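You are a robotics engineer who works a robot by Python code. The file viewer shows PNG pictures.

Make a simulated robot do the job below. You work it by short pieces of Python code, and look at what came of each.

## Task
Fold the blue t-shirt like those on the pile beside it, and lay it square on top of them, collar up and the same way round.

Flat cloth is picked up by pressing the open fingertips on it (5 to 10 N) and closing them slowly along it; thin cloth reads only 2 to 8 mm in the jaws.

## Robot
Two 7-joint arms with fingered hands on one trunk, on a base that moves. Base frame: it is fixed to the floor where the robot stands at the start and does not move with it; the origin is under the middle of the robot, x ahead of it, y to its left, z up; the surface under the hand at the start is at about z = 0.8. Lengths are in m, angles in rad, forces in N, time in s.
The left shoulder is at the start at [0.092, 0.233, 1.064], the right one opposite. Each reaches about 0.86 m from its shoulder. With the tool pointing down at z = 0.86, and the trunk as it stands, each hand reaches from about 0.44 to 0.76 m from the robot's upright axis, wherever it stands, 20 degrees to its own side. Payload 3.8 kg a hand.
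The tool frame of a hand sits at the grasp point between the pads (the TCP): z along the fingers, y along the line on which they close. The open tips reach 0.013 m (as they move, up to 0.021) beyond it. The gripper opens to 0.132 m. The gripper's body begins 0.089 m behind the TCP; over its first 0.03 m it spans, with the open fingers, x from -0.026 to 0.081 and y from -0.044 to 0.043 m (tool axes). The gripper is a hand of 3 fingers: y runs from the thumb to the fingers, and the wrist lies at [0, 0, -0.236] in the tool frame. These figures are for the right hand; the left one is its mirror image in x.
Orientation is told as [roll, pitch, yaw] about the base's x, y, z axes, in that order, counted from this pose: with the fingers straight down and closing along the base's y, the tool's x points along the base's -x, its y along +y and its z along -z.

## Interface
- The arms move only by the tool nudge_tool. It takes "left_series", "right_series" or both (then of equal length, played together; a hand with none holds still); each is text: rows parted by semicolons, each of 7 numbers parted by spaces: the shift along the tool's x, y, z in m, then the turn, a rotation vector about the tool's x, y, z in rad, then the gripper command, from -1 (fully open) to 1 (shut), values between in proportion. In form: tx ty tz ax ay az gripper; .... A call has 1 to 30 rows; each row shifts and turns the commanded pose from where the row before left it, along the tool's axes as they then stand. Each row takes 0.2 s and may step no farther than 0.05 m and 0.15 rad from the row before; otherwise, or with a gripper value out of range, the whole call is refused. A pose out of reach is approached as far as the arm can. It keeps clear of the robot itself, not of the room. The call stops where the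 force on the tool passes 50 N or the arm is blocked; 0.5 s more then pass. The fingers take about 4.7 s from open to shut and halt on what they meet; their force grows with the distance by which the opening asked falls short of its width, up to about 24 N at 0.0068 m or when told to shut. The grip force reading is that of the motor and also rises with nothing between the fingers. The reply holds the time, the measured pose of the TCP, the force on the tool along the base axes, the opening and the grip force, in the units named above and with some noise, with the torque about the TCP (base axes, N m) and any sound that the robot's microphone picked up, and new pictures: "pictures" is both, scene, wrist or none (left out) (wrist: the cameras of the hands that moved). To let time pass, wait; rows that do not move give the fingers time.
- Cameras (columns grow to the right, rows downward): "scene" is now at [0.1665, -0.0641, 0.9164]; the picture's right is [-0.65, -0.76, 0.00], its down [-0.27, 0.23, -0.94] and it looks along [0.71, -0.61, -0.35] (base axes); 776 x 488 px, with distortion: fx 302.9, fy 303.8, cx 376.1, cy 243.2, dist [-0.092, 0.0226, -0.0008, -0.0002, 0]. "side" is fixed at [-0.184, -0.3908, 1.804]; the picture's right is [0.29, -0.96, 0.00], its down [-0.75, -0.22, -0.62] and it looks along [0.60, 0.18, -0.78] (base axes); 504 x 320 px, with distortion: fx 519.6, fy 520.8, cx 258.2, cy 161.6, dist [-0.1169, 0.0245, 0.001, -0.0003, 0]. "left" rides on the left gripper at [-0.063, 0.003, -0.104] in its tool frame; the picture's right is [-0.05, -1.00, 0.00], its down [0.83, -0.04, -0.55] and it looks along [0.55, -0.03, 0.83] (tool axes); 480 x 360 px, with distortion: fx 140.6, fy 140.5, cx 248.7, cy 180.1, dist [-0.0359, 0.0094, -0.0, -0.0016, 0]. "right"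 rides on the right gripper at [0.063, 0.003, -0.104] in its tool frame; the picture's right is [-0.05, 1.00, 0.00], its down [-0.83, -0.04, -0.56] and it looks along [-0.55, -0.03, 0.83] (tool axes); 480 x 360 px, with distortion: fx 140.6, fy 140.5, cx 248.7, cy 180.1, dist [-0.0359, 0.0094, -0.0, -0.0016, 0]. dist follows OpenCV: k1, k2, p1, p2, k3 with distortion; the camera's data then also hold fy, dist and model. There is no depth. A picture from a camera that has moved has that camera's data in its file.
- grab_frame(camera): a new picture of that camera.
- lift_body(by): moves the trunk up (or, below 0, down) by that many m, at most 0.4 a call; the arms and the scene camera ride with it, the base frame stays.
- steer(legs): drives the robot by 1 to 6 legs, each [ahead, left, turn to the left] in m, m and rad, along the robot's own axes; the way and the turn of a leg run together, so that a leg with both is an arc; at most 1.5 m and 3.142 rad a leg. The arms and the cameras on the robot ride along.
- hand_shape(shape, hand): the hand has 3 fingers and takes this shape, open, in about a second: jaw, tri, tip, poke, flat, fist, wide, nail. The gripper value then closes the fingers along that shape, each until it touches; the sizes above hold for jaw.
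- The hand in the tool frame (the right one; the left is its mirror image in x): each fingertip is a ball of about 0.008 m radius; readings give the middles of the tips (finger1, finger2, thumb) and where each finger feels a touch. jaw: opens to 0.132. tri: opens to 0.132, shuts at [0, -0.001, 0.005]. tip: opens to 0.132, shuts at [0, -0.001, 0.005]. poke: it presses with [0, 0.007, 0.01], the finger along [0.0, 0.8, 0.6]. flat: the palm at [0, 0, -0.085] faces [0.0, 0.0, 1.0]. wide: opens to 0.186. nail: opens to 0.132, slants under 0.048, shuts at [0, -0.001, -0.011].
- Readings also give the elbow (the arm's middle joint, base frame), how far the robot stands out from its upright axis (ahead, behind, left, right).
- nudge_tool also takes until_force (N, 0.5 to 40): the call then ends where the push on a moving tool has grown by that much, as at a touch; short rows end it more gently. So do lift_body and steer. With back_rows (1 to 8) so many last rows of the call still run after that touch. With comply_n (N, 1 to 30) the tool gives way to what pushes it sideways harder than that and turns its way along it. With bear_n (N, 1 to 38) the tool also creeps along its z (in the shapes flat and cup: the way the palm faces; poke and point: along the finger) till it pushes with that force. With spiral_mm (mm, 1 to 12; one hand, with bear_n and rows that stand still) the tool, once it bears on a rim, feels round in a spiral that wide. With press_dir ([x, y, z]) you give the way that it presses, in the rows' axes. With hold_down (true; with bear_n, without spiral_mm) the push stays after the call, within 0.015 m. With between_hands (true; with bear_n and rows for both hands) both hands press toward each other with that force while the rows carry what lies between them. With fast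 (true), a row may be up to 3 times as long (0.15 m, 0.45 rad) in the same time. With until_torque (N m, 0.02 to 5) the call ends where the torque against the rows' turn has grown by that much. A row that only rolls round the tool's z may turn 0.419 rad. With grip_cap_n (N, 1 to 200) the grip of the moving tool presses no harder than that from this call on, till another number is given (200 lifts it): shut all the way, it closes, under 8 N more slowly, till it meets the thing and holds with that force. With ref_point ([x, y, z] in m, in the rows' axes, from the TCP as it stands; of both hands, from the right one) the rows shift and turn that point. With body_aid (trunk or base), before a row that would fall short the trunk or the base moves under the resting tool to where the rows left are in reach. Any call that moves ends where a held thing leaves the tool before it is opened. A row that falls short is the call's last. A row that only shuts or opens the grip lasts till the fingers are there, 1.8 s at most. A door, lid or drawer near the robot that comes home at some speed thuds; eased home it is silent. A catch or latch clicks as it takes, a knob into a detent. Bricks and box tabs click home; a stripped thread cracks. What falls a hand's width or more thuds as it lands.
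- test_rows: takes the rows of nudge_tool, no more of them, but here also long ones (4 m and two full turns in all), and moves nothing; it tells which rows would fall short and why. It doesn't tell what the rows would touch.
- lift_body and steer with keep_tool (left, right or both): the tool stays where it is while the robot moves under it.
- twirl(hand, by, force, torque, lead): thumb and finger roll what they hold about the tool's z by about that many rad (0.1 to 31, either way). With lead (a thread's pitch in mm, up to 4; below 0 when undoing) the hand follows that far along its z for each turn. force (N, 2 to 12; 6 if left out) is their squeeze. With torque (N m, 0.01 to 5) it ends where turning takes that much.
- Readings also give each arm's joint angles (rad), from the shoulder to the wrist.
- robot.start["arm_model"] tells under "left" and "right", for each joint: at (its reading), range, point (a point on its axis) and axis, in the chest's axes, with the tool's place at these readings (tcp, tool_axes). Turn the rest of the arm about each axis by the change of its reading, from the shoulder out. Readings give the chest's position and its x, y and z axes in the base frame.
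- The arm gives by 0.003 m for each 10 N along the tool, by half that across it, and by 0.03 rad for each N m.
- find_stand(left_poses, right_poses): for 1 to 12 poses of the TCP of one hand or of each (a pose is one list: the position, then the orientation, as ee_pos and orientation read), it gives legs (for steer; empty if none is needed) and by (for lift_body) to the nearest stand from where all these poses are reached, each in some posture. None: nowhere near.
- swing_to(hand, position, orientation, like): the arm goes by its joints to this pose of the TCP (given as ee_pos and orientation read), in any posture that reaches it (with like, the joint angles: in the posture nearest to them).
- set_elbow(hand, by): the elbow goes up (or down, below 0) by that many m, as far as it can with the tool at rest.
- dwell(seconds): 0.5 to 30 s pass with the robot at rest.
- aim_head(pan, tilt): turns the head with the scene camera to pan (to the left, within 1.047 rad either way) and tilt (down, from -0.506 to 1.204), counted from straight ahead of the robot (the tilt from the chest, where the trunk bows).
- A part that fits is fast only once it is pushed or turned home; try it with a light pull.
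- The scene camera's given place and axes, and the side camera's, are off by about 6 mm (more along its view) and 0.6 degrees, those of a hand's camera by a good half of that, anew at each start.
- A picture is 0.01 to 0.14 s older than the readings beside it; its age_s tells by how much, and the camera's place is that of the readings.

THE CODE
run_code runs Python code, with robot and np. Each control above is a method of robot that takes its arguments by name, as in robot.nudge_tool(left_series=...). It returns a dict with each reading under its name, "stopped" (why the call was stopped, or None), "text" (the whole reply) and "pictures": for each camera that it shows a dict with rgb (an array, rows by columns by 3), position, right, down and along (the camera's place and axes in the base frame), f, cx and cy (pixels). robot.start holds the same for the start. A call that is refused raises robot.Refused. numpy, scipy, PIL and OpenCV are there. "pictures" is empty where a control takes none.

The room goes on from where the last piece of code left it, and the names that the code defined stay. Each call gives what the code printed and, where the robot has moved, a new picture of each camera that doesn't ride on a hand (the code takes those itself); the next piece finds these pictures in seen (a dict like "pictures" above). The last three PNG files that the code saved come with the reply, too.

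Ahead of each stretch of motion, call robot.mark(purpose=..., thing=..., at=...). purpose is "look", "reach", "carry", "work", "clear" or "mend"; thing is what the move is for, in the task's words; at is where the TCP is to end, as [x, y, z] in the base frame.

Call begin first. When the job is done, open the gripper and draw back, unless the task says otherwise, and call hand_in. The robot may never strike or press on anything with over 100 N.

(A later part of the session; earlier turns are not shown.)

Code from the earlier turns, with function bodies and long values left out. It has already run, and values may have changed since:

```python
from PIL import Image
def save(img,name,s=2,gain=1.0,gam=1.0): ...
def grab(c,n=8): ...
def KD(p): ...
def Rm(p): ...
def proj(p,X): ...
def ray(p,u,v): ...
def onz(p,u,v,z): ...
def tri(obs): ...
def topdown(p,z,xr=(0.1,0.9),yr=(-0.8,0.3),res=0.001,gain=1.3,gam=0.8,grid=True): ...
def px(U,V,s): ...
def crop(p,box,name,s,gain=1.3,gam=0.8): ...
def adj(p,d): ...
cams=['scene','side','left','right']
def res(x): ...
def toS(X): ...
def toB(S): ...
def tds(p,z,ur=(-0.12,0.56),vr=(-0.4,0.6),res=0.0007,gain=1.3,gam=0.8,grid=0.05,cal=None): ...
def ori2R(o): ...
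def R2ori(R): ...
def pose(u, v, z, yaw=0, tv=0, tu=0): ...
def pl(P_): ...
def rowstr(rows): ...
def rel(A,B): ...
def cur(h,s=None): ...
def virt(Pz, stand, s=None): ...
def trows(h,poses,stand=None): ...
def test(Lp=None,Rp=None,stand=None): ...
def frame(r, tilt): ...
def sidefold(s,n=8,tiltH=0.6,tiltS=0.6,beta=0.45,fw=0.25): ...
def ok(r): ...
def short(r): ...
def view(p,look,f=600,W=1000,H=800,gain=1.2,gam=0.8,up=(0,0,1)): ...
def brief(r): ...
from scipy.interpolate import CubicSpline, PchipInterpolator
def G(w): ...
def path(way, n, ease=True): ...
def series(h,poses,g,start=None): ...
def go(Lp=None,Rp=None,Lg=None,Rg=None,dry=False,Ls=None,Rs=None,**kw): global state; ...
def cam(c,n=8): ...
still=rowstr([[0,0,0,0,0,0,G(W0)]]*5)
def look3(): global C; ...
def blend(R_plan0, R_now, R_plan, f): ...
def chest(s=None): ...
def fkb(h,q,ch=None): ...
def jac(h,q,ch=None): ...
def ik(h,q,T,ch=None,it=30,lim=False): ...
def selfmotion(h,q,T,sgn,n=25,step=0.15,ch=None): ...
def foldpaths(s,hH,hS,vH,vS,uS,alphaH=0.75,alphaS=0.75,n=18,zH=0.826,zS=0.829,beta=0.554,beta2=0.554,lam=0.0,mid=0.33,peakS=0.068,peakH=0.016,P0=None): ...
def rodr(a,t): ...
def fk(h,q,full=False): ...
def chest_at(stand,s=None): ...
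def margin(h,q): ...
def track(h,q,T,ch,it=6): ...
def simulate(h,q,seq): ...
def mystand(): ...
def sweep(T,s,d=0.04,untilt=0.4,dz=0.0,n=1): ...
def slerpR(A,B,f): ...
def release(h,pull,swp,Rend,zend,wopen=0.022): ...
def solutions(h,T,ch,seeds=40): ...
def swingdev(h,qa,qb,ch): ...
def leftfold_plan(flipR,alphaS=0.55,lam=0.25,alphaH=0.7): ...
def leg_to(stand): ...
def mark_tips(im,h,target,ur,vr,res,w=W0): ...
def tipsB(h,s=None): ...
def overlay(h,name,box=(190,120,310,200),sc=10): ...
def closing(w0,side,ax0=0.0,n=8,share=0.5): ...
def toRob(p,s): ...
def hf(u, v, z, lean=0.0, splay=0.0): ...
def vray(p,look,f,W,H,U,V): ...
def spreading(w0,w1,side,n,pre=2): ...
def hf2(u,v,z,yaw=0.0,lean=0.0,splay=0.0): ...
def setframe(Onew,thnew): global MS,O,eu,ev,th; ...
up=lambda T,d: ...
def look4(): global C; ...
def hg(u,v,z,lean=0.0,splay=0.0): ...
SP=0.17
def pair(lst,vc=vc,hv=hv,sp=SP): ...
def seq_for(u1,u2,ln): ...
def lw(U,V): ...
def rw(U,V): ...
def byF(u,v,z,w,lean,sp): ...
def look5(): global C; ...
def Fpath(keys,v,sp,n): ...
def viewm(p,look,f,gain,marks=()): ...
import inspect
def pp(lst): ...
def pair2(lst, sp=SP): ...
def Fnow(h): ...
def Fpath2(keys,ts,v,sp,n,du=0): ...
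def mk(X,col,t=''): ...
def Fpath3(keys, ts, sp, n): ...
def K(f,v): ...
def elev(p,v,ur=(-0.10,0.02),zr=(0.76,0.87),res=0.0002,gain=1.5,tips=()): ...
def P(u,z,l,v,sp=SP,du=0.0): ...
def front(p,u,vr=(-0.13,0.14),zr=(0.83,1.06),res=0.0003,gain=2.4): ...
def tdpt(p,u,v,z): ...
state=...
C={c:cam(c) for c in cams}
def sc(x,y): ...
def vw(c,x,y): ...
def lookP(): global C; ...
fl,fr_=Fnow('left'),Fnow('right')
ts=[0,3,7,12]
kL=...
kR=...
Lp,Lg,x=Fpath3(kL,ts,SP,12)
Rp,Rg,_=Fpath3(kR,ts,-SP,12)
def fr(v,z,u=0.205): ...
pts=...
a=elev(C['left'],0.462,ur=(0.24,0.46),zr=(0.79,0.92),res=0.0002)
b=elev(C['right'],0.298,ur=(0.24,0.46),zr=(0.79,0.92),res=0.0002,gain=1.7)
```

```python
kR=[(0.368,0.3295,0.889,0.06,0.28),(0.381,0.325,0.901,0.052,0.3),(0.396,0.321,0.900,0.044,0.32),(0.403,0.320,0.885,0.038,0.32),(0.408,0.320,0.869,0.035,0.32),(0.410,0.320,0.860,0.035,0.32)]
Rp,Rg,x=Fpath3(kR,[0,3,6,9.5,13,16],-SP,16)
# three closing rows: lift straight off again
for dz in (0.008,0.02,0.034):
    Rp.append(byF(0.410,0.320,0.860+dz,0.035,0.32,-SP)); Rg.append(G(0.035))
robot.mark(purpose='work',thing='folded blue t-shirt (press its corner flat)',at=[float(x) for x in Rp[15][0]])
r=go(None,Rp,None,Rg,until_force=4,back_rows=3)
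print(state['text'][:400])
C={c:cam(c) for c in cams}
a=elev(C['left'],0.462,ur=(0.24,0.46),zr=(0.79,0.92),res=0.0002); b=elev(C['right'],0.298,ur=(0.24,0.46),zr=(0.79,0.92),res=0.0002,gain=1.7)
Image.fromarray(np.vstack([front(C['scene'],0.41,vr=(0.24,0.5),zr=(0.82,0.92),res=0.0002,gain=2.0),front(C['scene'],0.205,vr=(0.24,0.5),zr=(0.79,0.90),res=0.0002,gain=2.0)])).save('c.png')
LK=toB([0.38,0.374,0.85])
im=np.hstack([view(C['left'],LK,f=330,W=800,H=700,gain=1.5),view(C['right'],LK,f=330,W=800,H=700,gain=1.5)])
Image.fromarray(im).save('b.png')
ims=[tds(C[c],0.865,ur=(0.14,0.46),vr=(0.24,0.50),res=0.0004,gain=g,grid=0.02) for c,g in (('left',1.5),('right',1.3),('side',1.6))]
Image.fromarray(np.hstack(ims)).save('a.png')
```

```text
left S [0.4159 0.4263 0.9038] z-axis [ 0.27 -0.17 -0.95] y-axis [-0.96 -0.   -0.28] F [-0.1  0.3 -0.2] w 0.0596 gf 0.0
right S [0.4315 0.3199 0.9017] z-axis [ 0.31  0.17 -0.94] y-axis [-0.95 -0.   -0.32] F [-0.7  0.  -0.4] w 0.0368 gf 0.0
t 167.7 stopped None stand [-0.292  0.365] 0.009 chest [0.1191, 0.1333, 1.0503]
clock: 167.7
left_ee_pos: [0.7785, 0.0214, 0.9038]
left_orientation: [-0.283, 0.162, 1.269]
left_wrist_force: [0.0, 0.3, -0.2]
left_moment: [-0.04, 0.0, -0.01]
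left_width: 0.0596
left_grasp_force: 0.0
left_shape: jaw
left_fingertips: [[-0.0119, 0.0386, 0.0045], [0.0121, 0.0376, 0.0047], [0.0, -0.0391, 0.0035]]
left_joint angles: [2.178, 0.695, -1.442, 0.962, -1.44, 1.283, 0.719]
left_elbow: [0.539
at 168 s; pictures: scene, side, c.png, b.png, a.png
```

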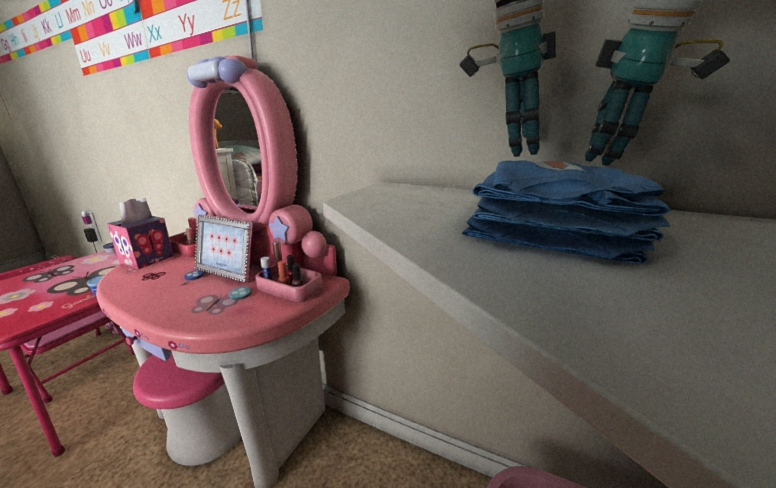

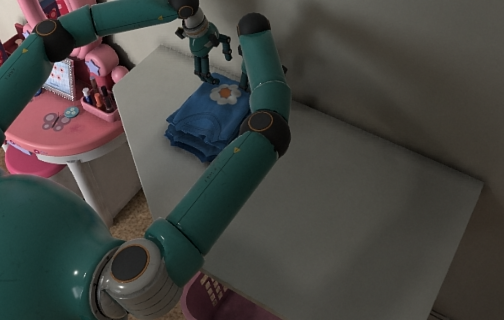

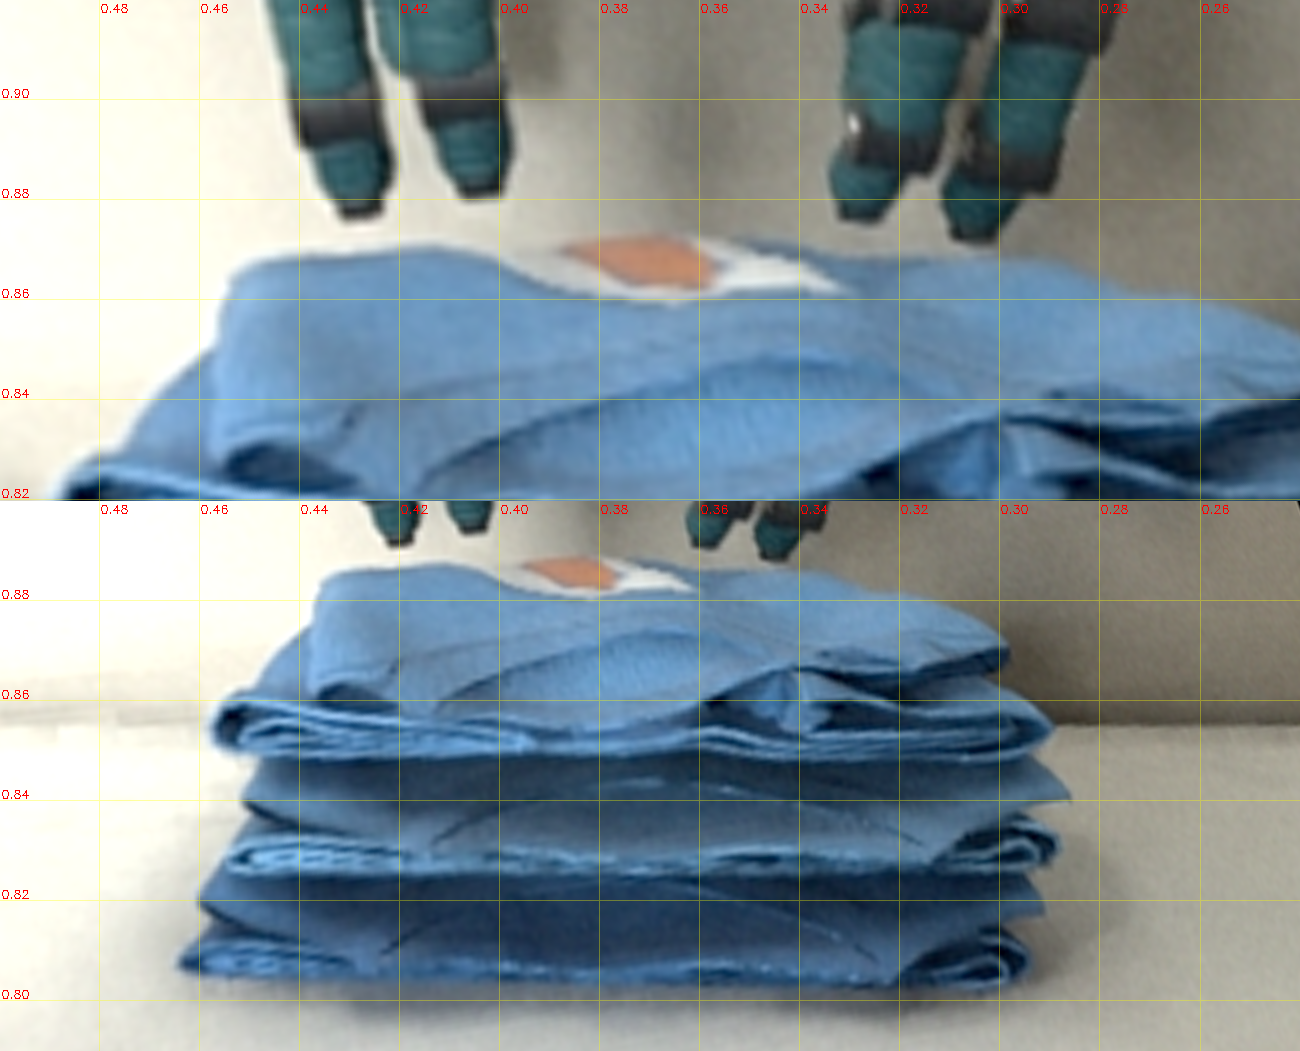

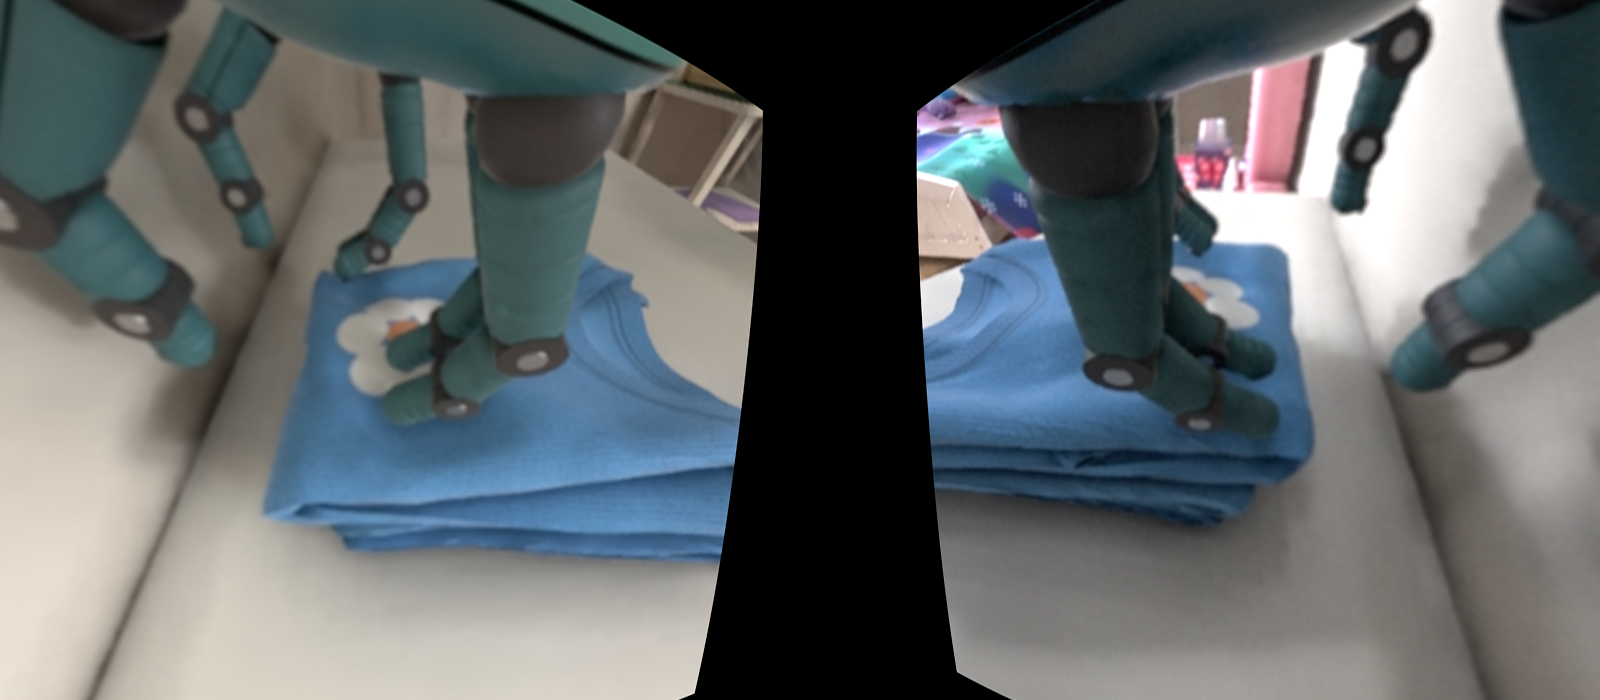

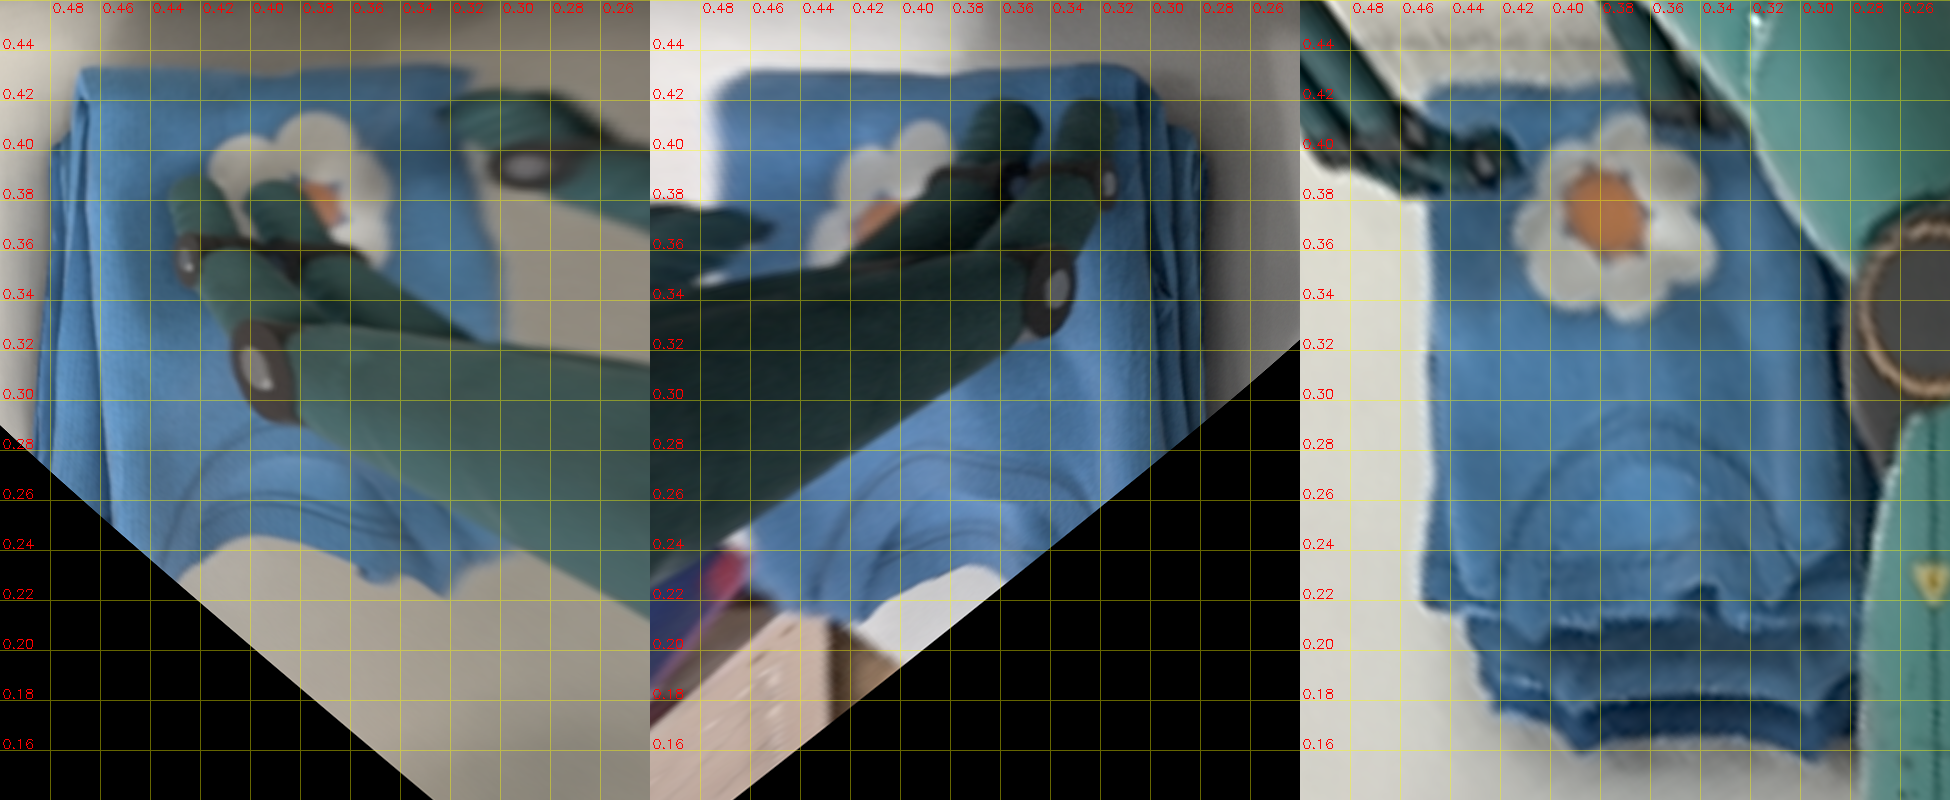

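```python
print(state['text']); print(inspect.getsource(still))
```

```text
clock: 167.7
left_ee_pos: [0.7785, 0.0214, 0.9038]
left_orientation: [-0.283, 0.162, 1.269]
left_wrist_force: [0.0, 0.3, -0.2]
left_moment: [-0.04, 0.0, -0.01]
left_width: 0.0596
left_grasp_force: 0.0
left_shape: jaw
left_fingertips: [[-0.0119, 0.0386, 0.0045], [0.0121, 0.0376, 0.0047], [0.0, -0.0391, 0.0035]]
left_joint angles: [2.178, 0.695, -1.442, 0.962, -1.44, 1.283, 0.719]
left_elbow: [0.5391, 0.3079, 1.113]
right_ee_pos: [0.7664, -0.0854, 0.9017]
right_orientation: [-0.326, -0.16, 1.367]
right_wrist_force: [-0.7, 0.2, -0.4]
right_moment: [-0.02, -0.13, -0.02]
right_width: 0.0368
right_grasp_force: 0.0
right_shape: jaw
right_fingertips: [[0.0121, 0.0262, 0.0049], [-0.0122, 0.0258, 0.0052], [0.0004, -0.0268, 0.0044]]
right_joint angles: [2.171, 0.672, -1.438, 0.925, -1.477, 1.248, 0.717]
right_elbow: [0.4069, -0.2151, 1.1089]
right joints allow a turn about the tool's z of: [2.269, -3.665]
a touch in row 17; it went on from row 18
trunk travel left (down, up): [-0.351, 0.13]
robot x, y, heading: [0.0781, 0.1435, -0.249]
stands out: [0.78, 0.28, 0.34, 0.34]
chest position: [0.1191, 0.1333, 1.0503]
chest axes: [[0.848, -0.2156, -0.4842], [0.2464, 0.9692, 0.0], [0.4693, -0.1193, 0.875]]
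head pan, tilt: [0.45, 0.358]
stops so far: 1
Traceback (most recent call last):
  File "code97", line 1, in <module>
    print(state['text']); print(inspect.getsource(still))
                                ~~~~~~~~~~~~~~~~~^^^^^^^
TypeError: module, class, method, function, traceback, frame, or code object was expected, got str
at 168 s; pictures: none, as the robot has not moved
```

```python
def Tpath(keys,ts,sp,n):
    keys=np.array(keys,float); x=PchipInterpolator(np.array(ts,float)/ts[-1],keys)(np.arange(1,n+1)/n)
    return [hg(u,v,z,l,sp) for u,v,z,w,l in x],[G(w) for u,v,z,w,l in x],x
ts=[0,3,7,10,13,14,19]
kL=[(0.416,0.426,0.904,0.06,0.28),(0.38,0.425,0.912,0.055,0.18),(0.315,0.423,0.902,0.05,0.03),(0.306,0.422,0.884,0.05,0.0),(0.305,0.422,0.871,0.05,0.0),(0.305,0.422,0.871,0.05,0.0),(0.290,0.421,0.871,0.05,0.0)]
kR=[(0.4315,0.320,0.902,0.037,0.32),(0.385,0.322,0.913,0.045,0.2),(0.316,0.325,0.904,0.05,0.03),(0.306,0.326,0.887,0.05,0.0),(0.305,0.326,0.874,0.05,0.0),(0.305,0.326,0.874,0.05,0.0),(0.290,0.325,0.874,0.05,0.0)]
Lp,Lg,x=Tpath(kL,ts,SP,19); Rp,Rg,_=Tpath(kR,ts,-SP,19)
Lp.append(Lp[-1]); Rp.append(Rp[-1]); Lg.append(Lg[-1]); Rg.append(Rg[-1])
robot.mark(purpose='work',thing='folded blue t-shirt (square it on the pile)',at=[float(x) for x in Lp[-1][0]])
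r=go(Lp,Rp,Lg,Rg)
def lookQ():
    global C
    C={c:cam(c) for c in cams}
    Image.fromarray(front(C['scene'],0.205,vr=(0.24,0.5),zr=(0.79,0.91),res=0.0002,gain=2.0)).save('c.png')
    LK=toB([0.31,0.374,0.85])
    im=np.hstack([view(C['left'],LK,f=280,W=800,H=700,gain=1.5),view(C['right'],LK,f=280,W=800,H=700,gain=1.5)])
    Image.fromarray(im).save('b.png')
    ims=[tds(C[c],0.86,ur=(0.14,0.46),vr=(0.24,0.50),res=0.0004,gain=g,grid=0.02) for c,g in (('left',1.5),('right',1.3),('side',1.6))]
    Image.fromarray(np.hstack(ims)).save('a.png')
lookQ()
```

```text
left S [0.29   0.4216 0.8713] z-axis [ 0.   -0.17 -0.99] y-axis [-1. -0. -0.] F [0.6 0.1 0.2] w 0.0504 gf 0.0
right S [0.2901 0.3251 0.8753] z-axis [-0.    0.17 -0.99] y-axis [-1. -0.  0.] F [0.2 0.5 0.7] w 0.0482 gf 0.1
t 172.2 stopped None stand [-0.292  0.365] 0.009 chest [0.1191, 0.1333, 1.0503]
at 174 s; pictures: scene, side, c.png, b.png, a.png
```

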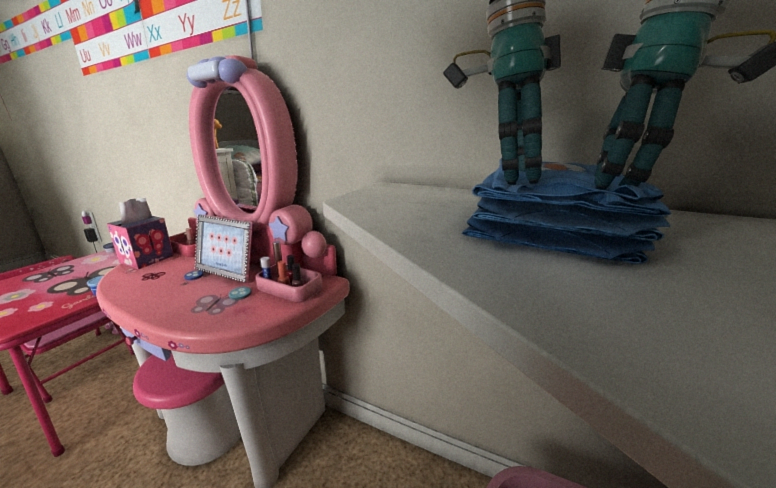

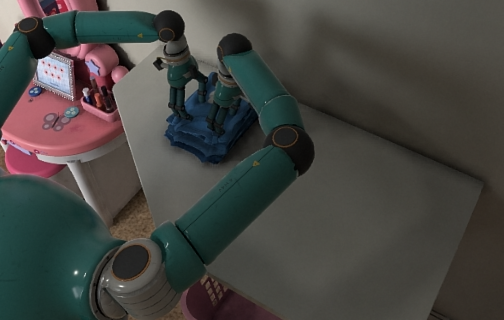

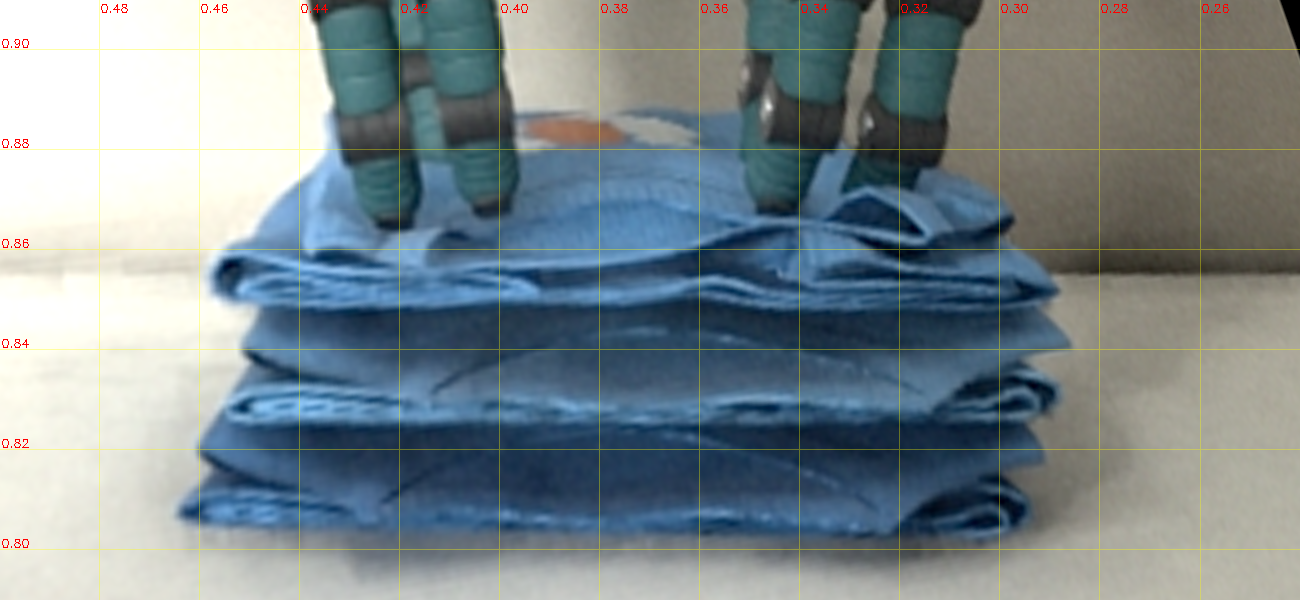

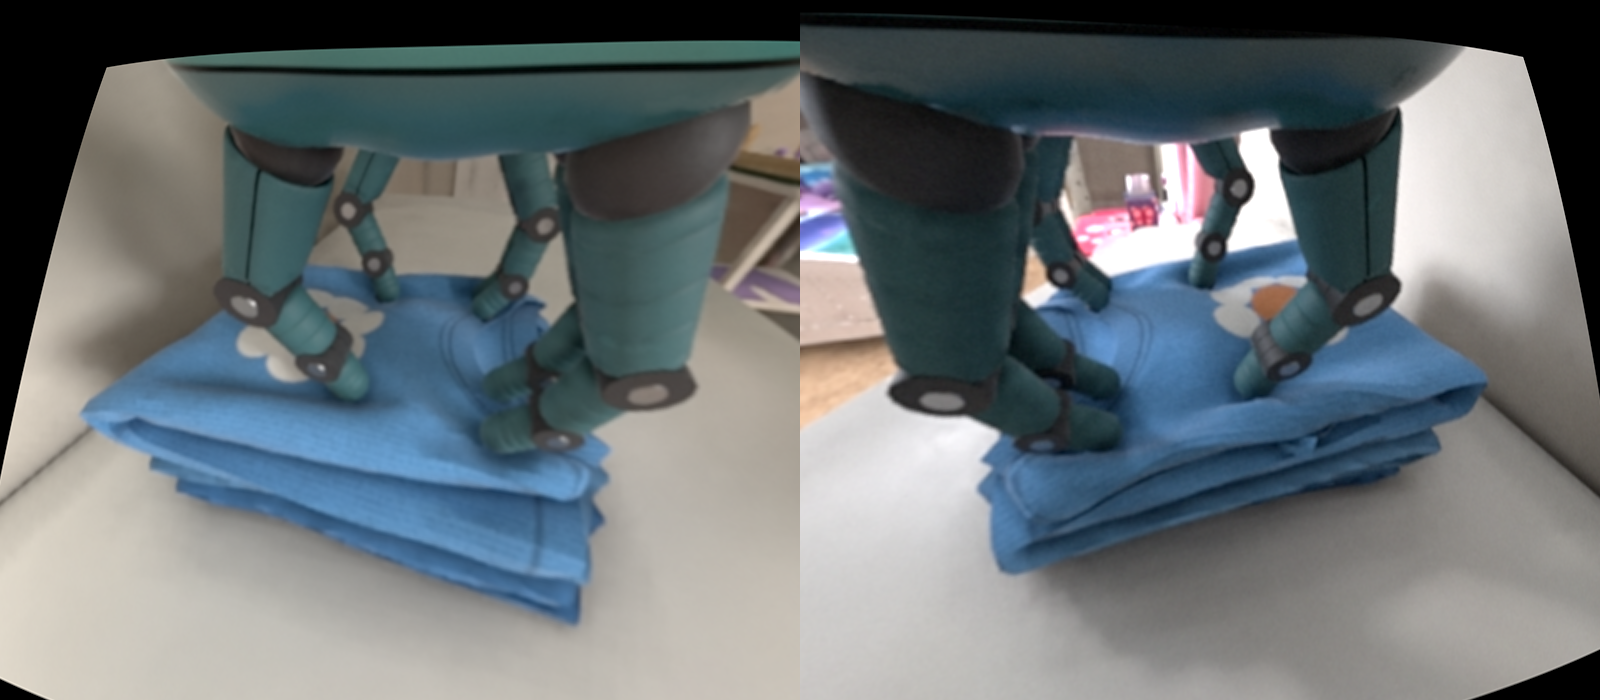

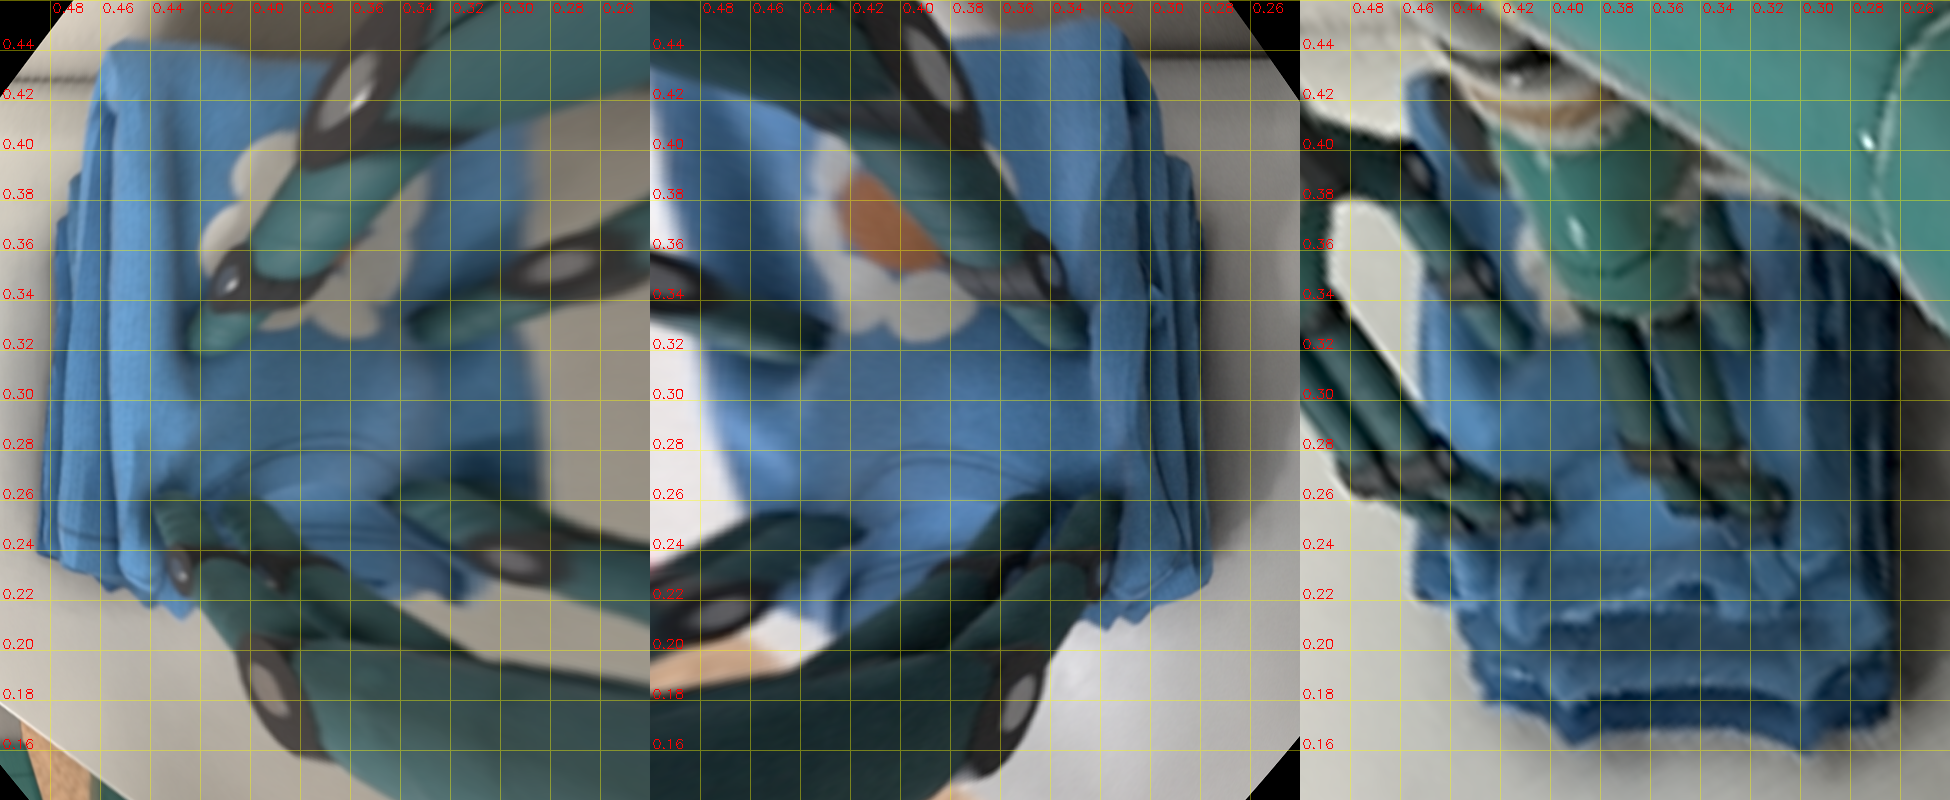

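```python
def slide(h,n=4):
    p0,R0=cur(h); return [(p0+toB([-0.0105*i/n,0,0])-toB([0,0,0]),R0) for i in ([0]+list(range(1,n+1))+[n])]
Lp,Rp=slide('left'),slide('right')
robot.mark(purpose='work',thing='folded blue t-shirt (square it on the pile)',at=[float(x) for x in Lp[-1][0]])
r=go(Lp,Rp,G(0.05),G(0.05),bear_n=3)
print([l for l in state['text'].split('\n') if 'force' in l or ':' not in l])
lookQ()
```

```text
left S [0.2799 0.4203 0.867 ] z-axis [ 0.   -0.17 -0.99] y-axis [-1. -0. -0.] F [ 1.3 -0.1  1.5] w 0.0508 gf 0.1
right S [0.2799 0.3253 0.8722] z-axis [-0.    0.17 -0.99] y-axis [-1.  0.  0.] F [1.3 0.7 1.8] w 0.0502 gf 0.1
t 175.3 stopped None stand [-0.292  0.365] 0.009 chest [0.1191, 0.1333, 1.0504]
['left_wrist_force: [1.2, -0.4, 1.5]', 'left_grasp_force: 0.1', 'right_wrist_force: [1.4, 0.4, 1.8]', 'right_grasp_force: 0.1']
at 177 s; pictures: scene, side, c.png, b.png, a.png
```

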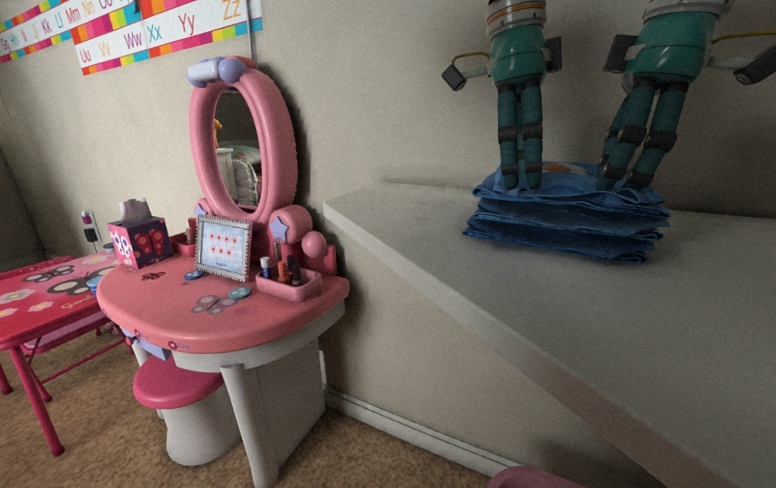

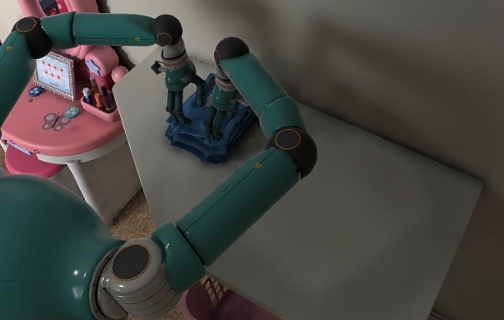

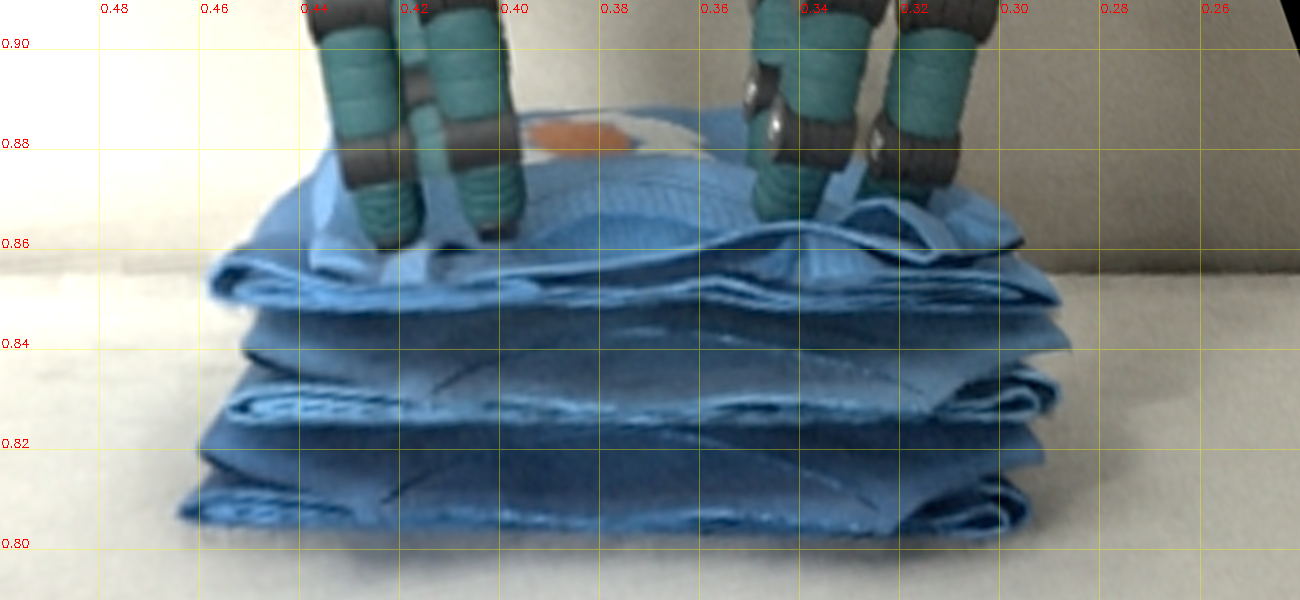

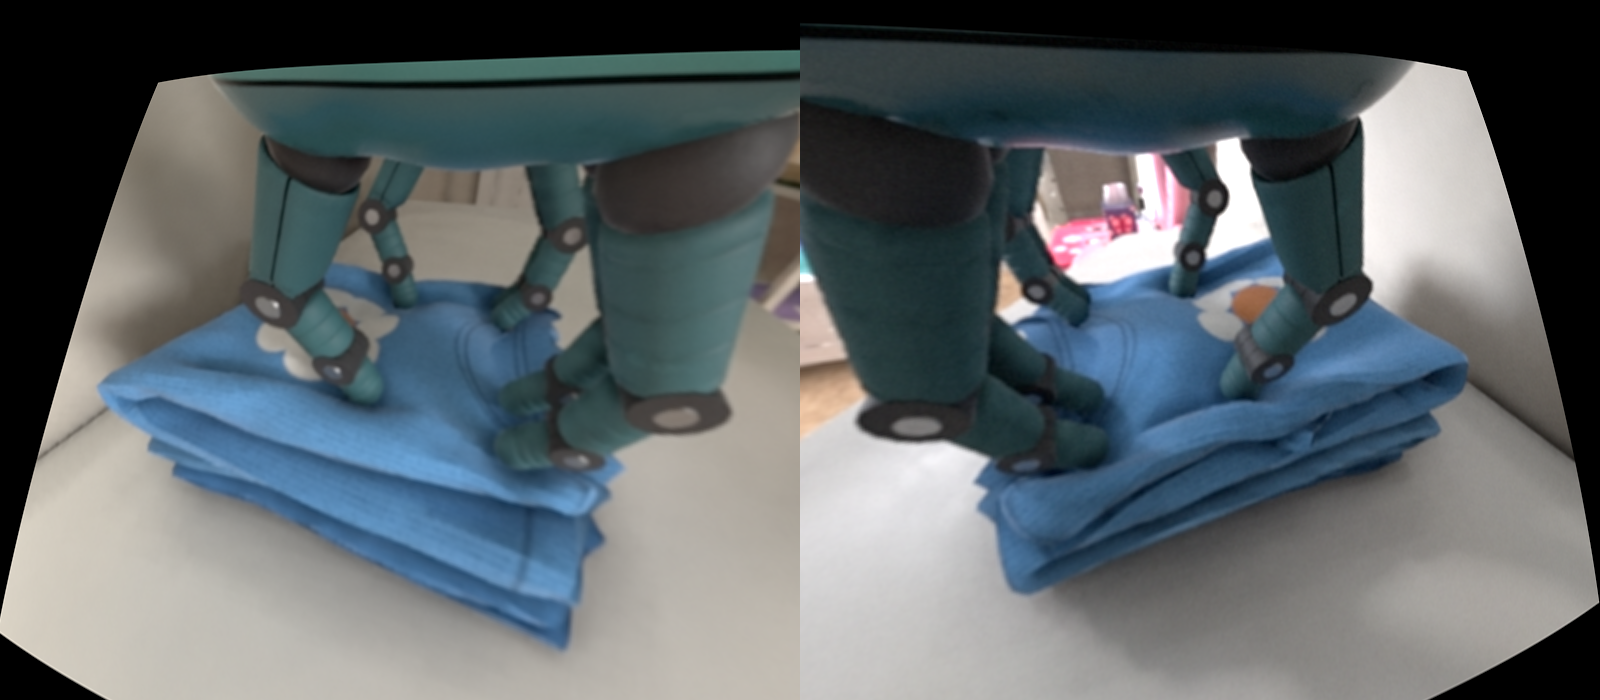

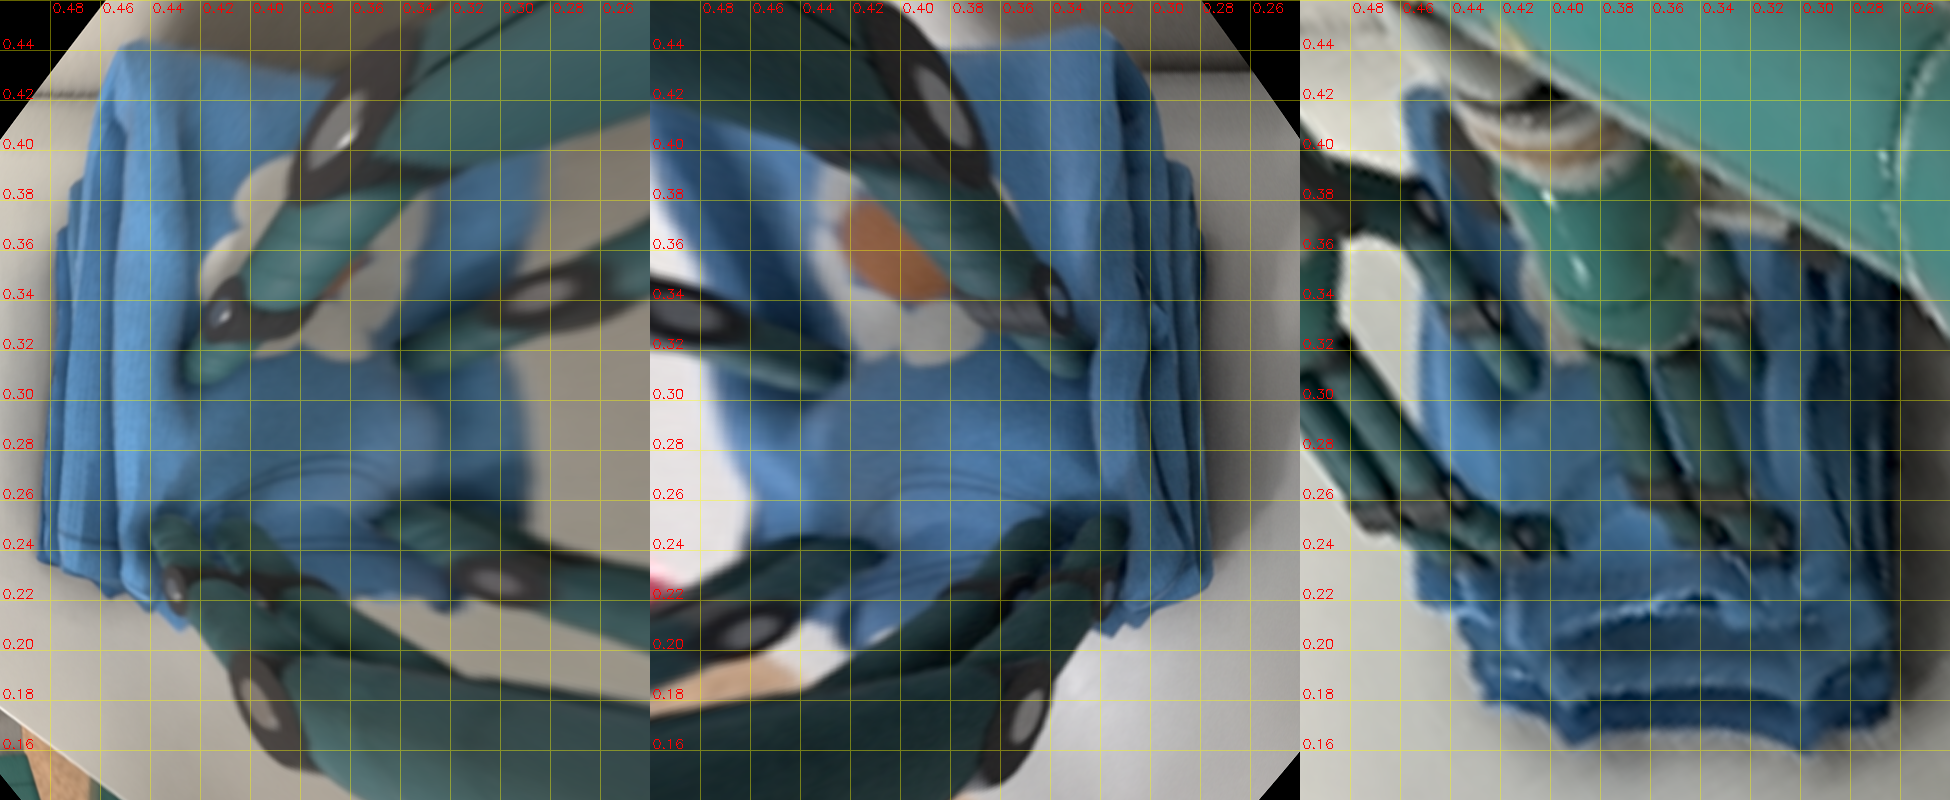

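```python
a,b=toS(cur('left')[0]),toS(cur('right')[0])
ts=[0,4,7,12,18]
kL=[(a[0],a[1],a[2],0.05,0),(a[0]+0.002,a[1],0.89,0.05,0),(0.275,0.425,0.925,0.062,0.02),(0.225,0.45,0.975,0.092,0.1),(0.15,0.48,1.0,0.132,0.2)]
kR=[(b[0],b[1],b[2],0.05,0),(b[0]+0.002,b[1],0.894,0.05,0),(0.275,0.32,0.927,0.062,0.02),(0.225,0.29,0.975,0.092,0.1),(0.15,0.255,1.0,0.132,0.2)]
Lp,Lg,x=Tpath(kL,ts,SP,18); Rp,Rg,_=Tpath(kR,ts,-SP,18)
robot.mark(purpose='clear',thing='folded blue t-shirt',at=[float(x) for x in Lp[-1][0]])
r=go(Lp,Rp,Lg,Rg)
C={c:cam(c) for c in cams}
Image.fromarray(front(C['scene'],0.205,vr=(0.24,0.5),zr=(0.79,0.91),res=0.0002,gain=2.0)).save('c.png')
ims=[tds(C[c],0.862,ur=(0.14,0.46),vr=(0.24,0.50),res=0.0004,gain=g,grid=0.02) for c,g in (('left',1.5),('right',1.3),('side',1.6))]
Image.fromarray(np.hstack(ims)).save('a.png')
LK=toB([0.31,0.374,0.85])
im=np.hstack([view(C['left'],LK,f=750,W=800,H=700,gain=1.5),view(C['right'],LK,f=750,W=800,H=700,gain=1.4)])
Image.fromarray(im).save('b.png')
```

```text
left S [0.15   0.4814 1.0001] z-axis [ 0.19 -0.17 -0.97] y-axis [-0.98 -0.   -0.19] F [-0.1  0.2  0.1] w 0.131 gf 0.0
right S [0.1502 0.2549 0.9985] z-axis [ 0.2   0.17 -0.97] y-axis [-0.98  0.   -0.2 ] F [-0.1  0.4 -0.3] w 0.132 gf 0.0
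t 180.9 stopped None stand [-0.292  0.365] 0.009 chest [0.1193, 0.1333, 1.0498]
at 181 s; pictures: scene, side, c.png, a.png, b.png
```

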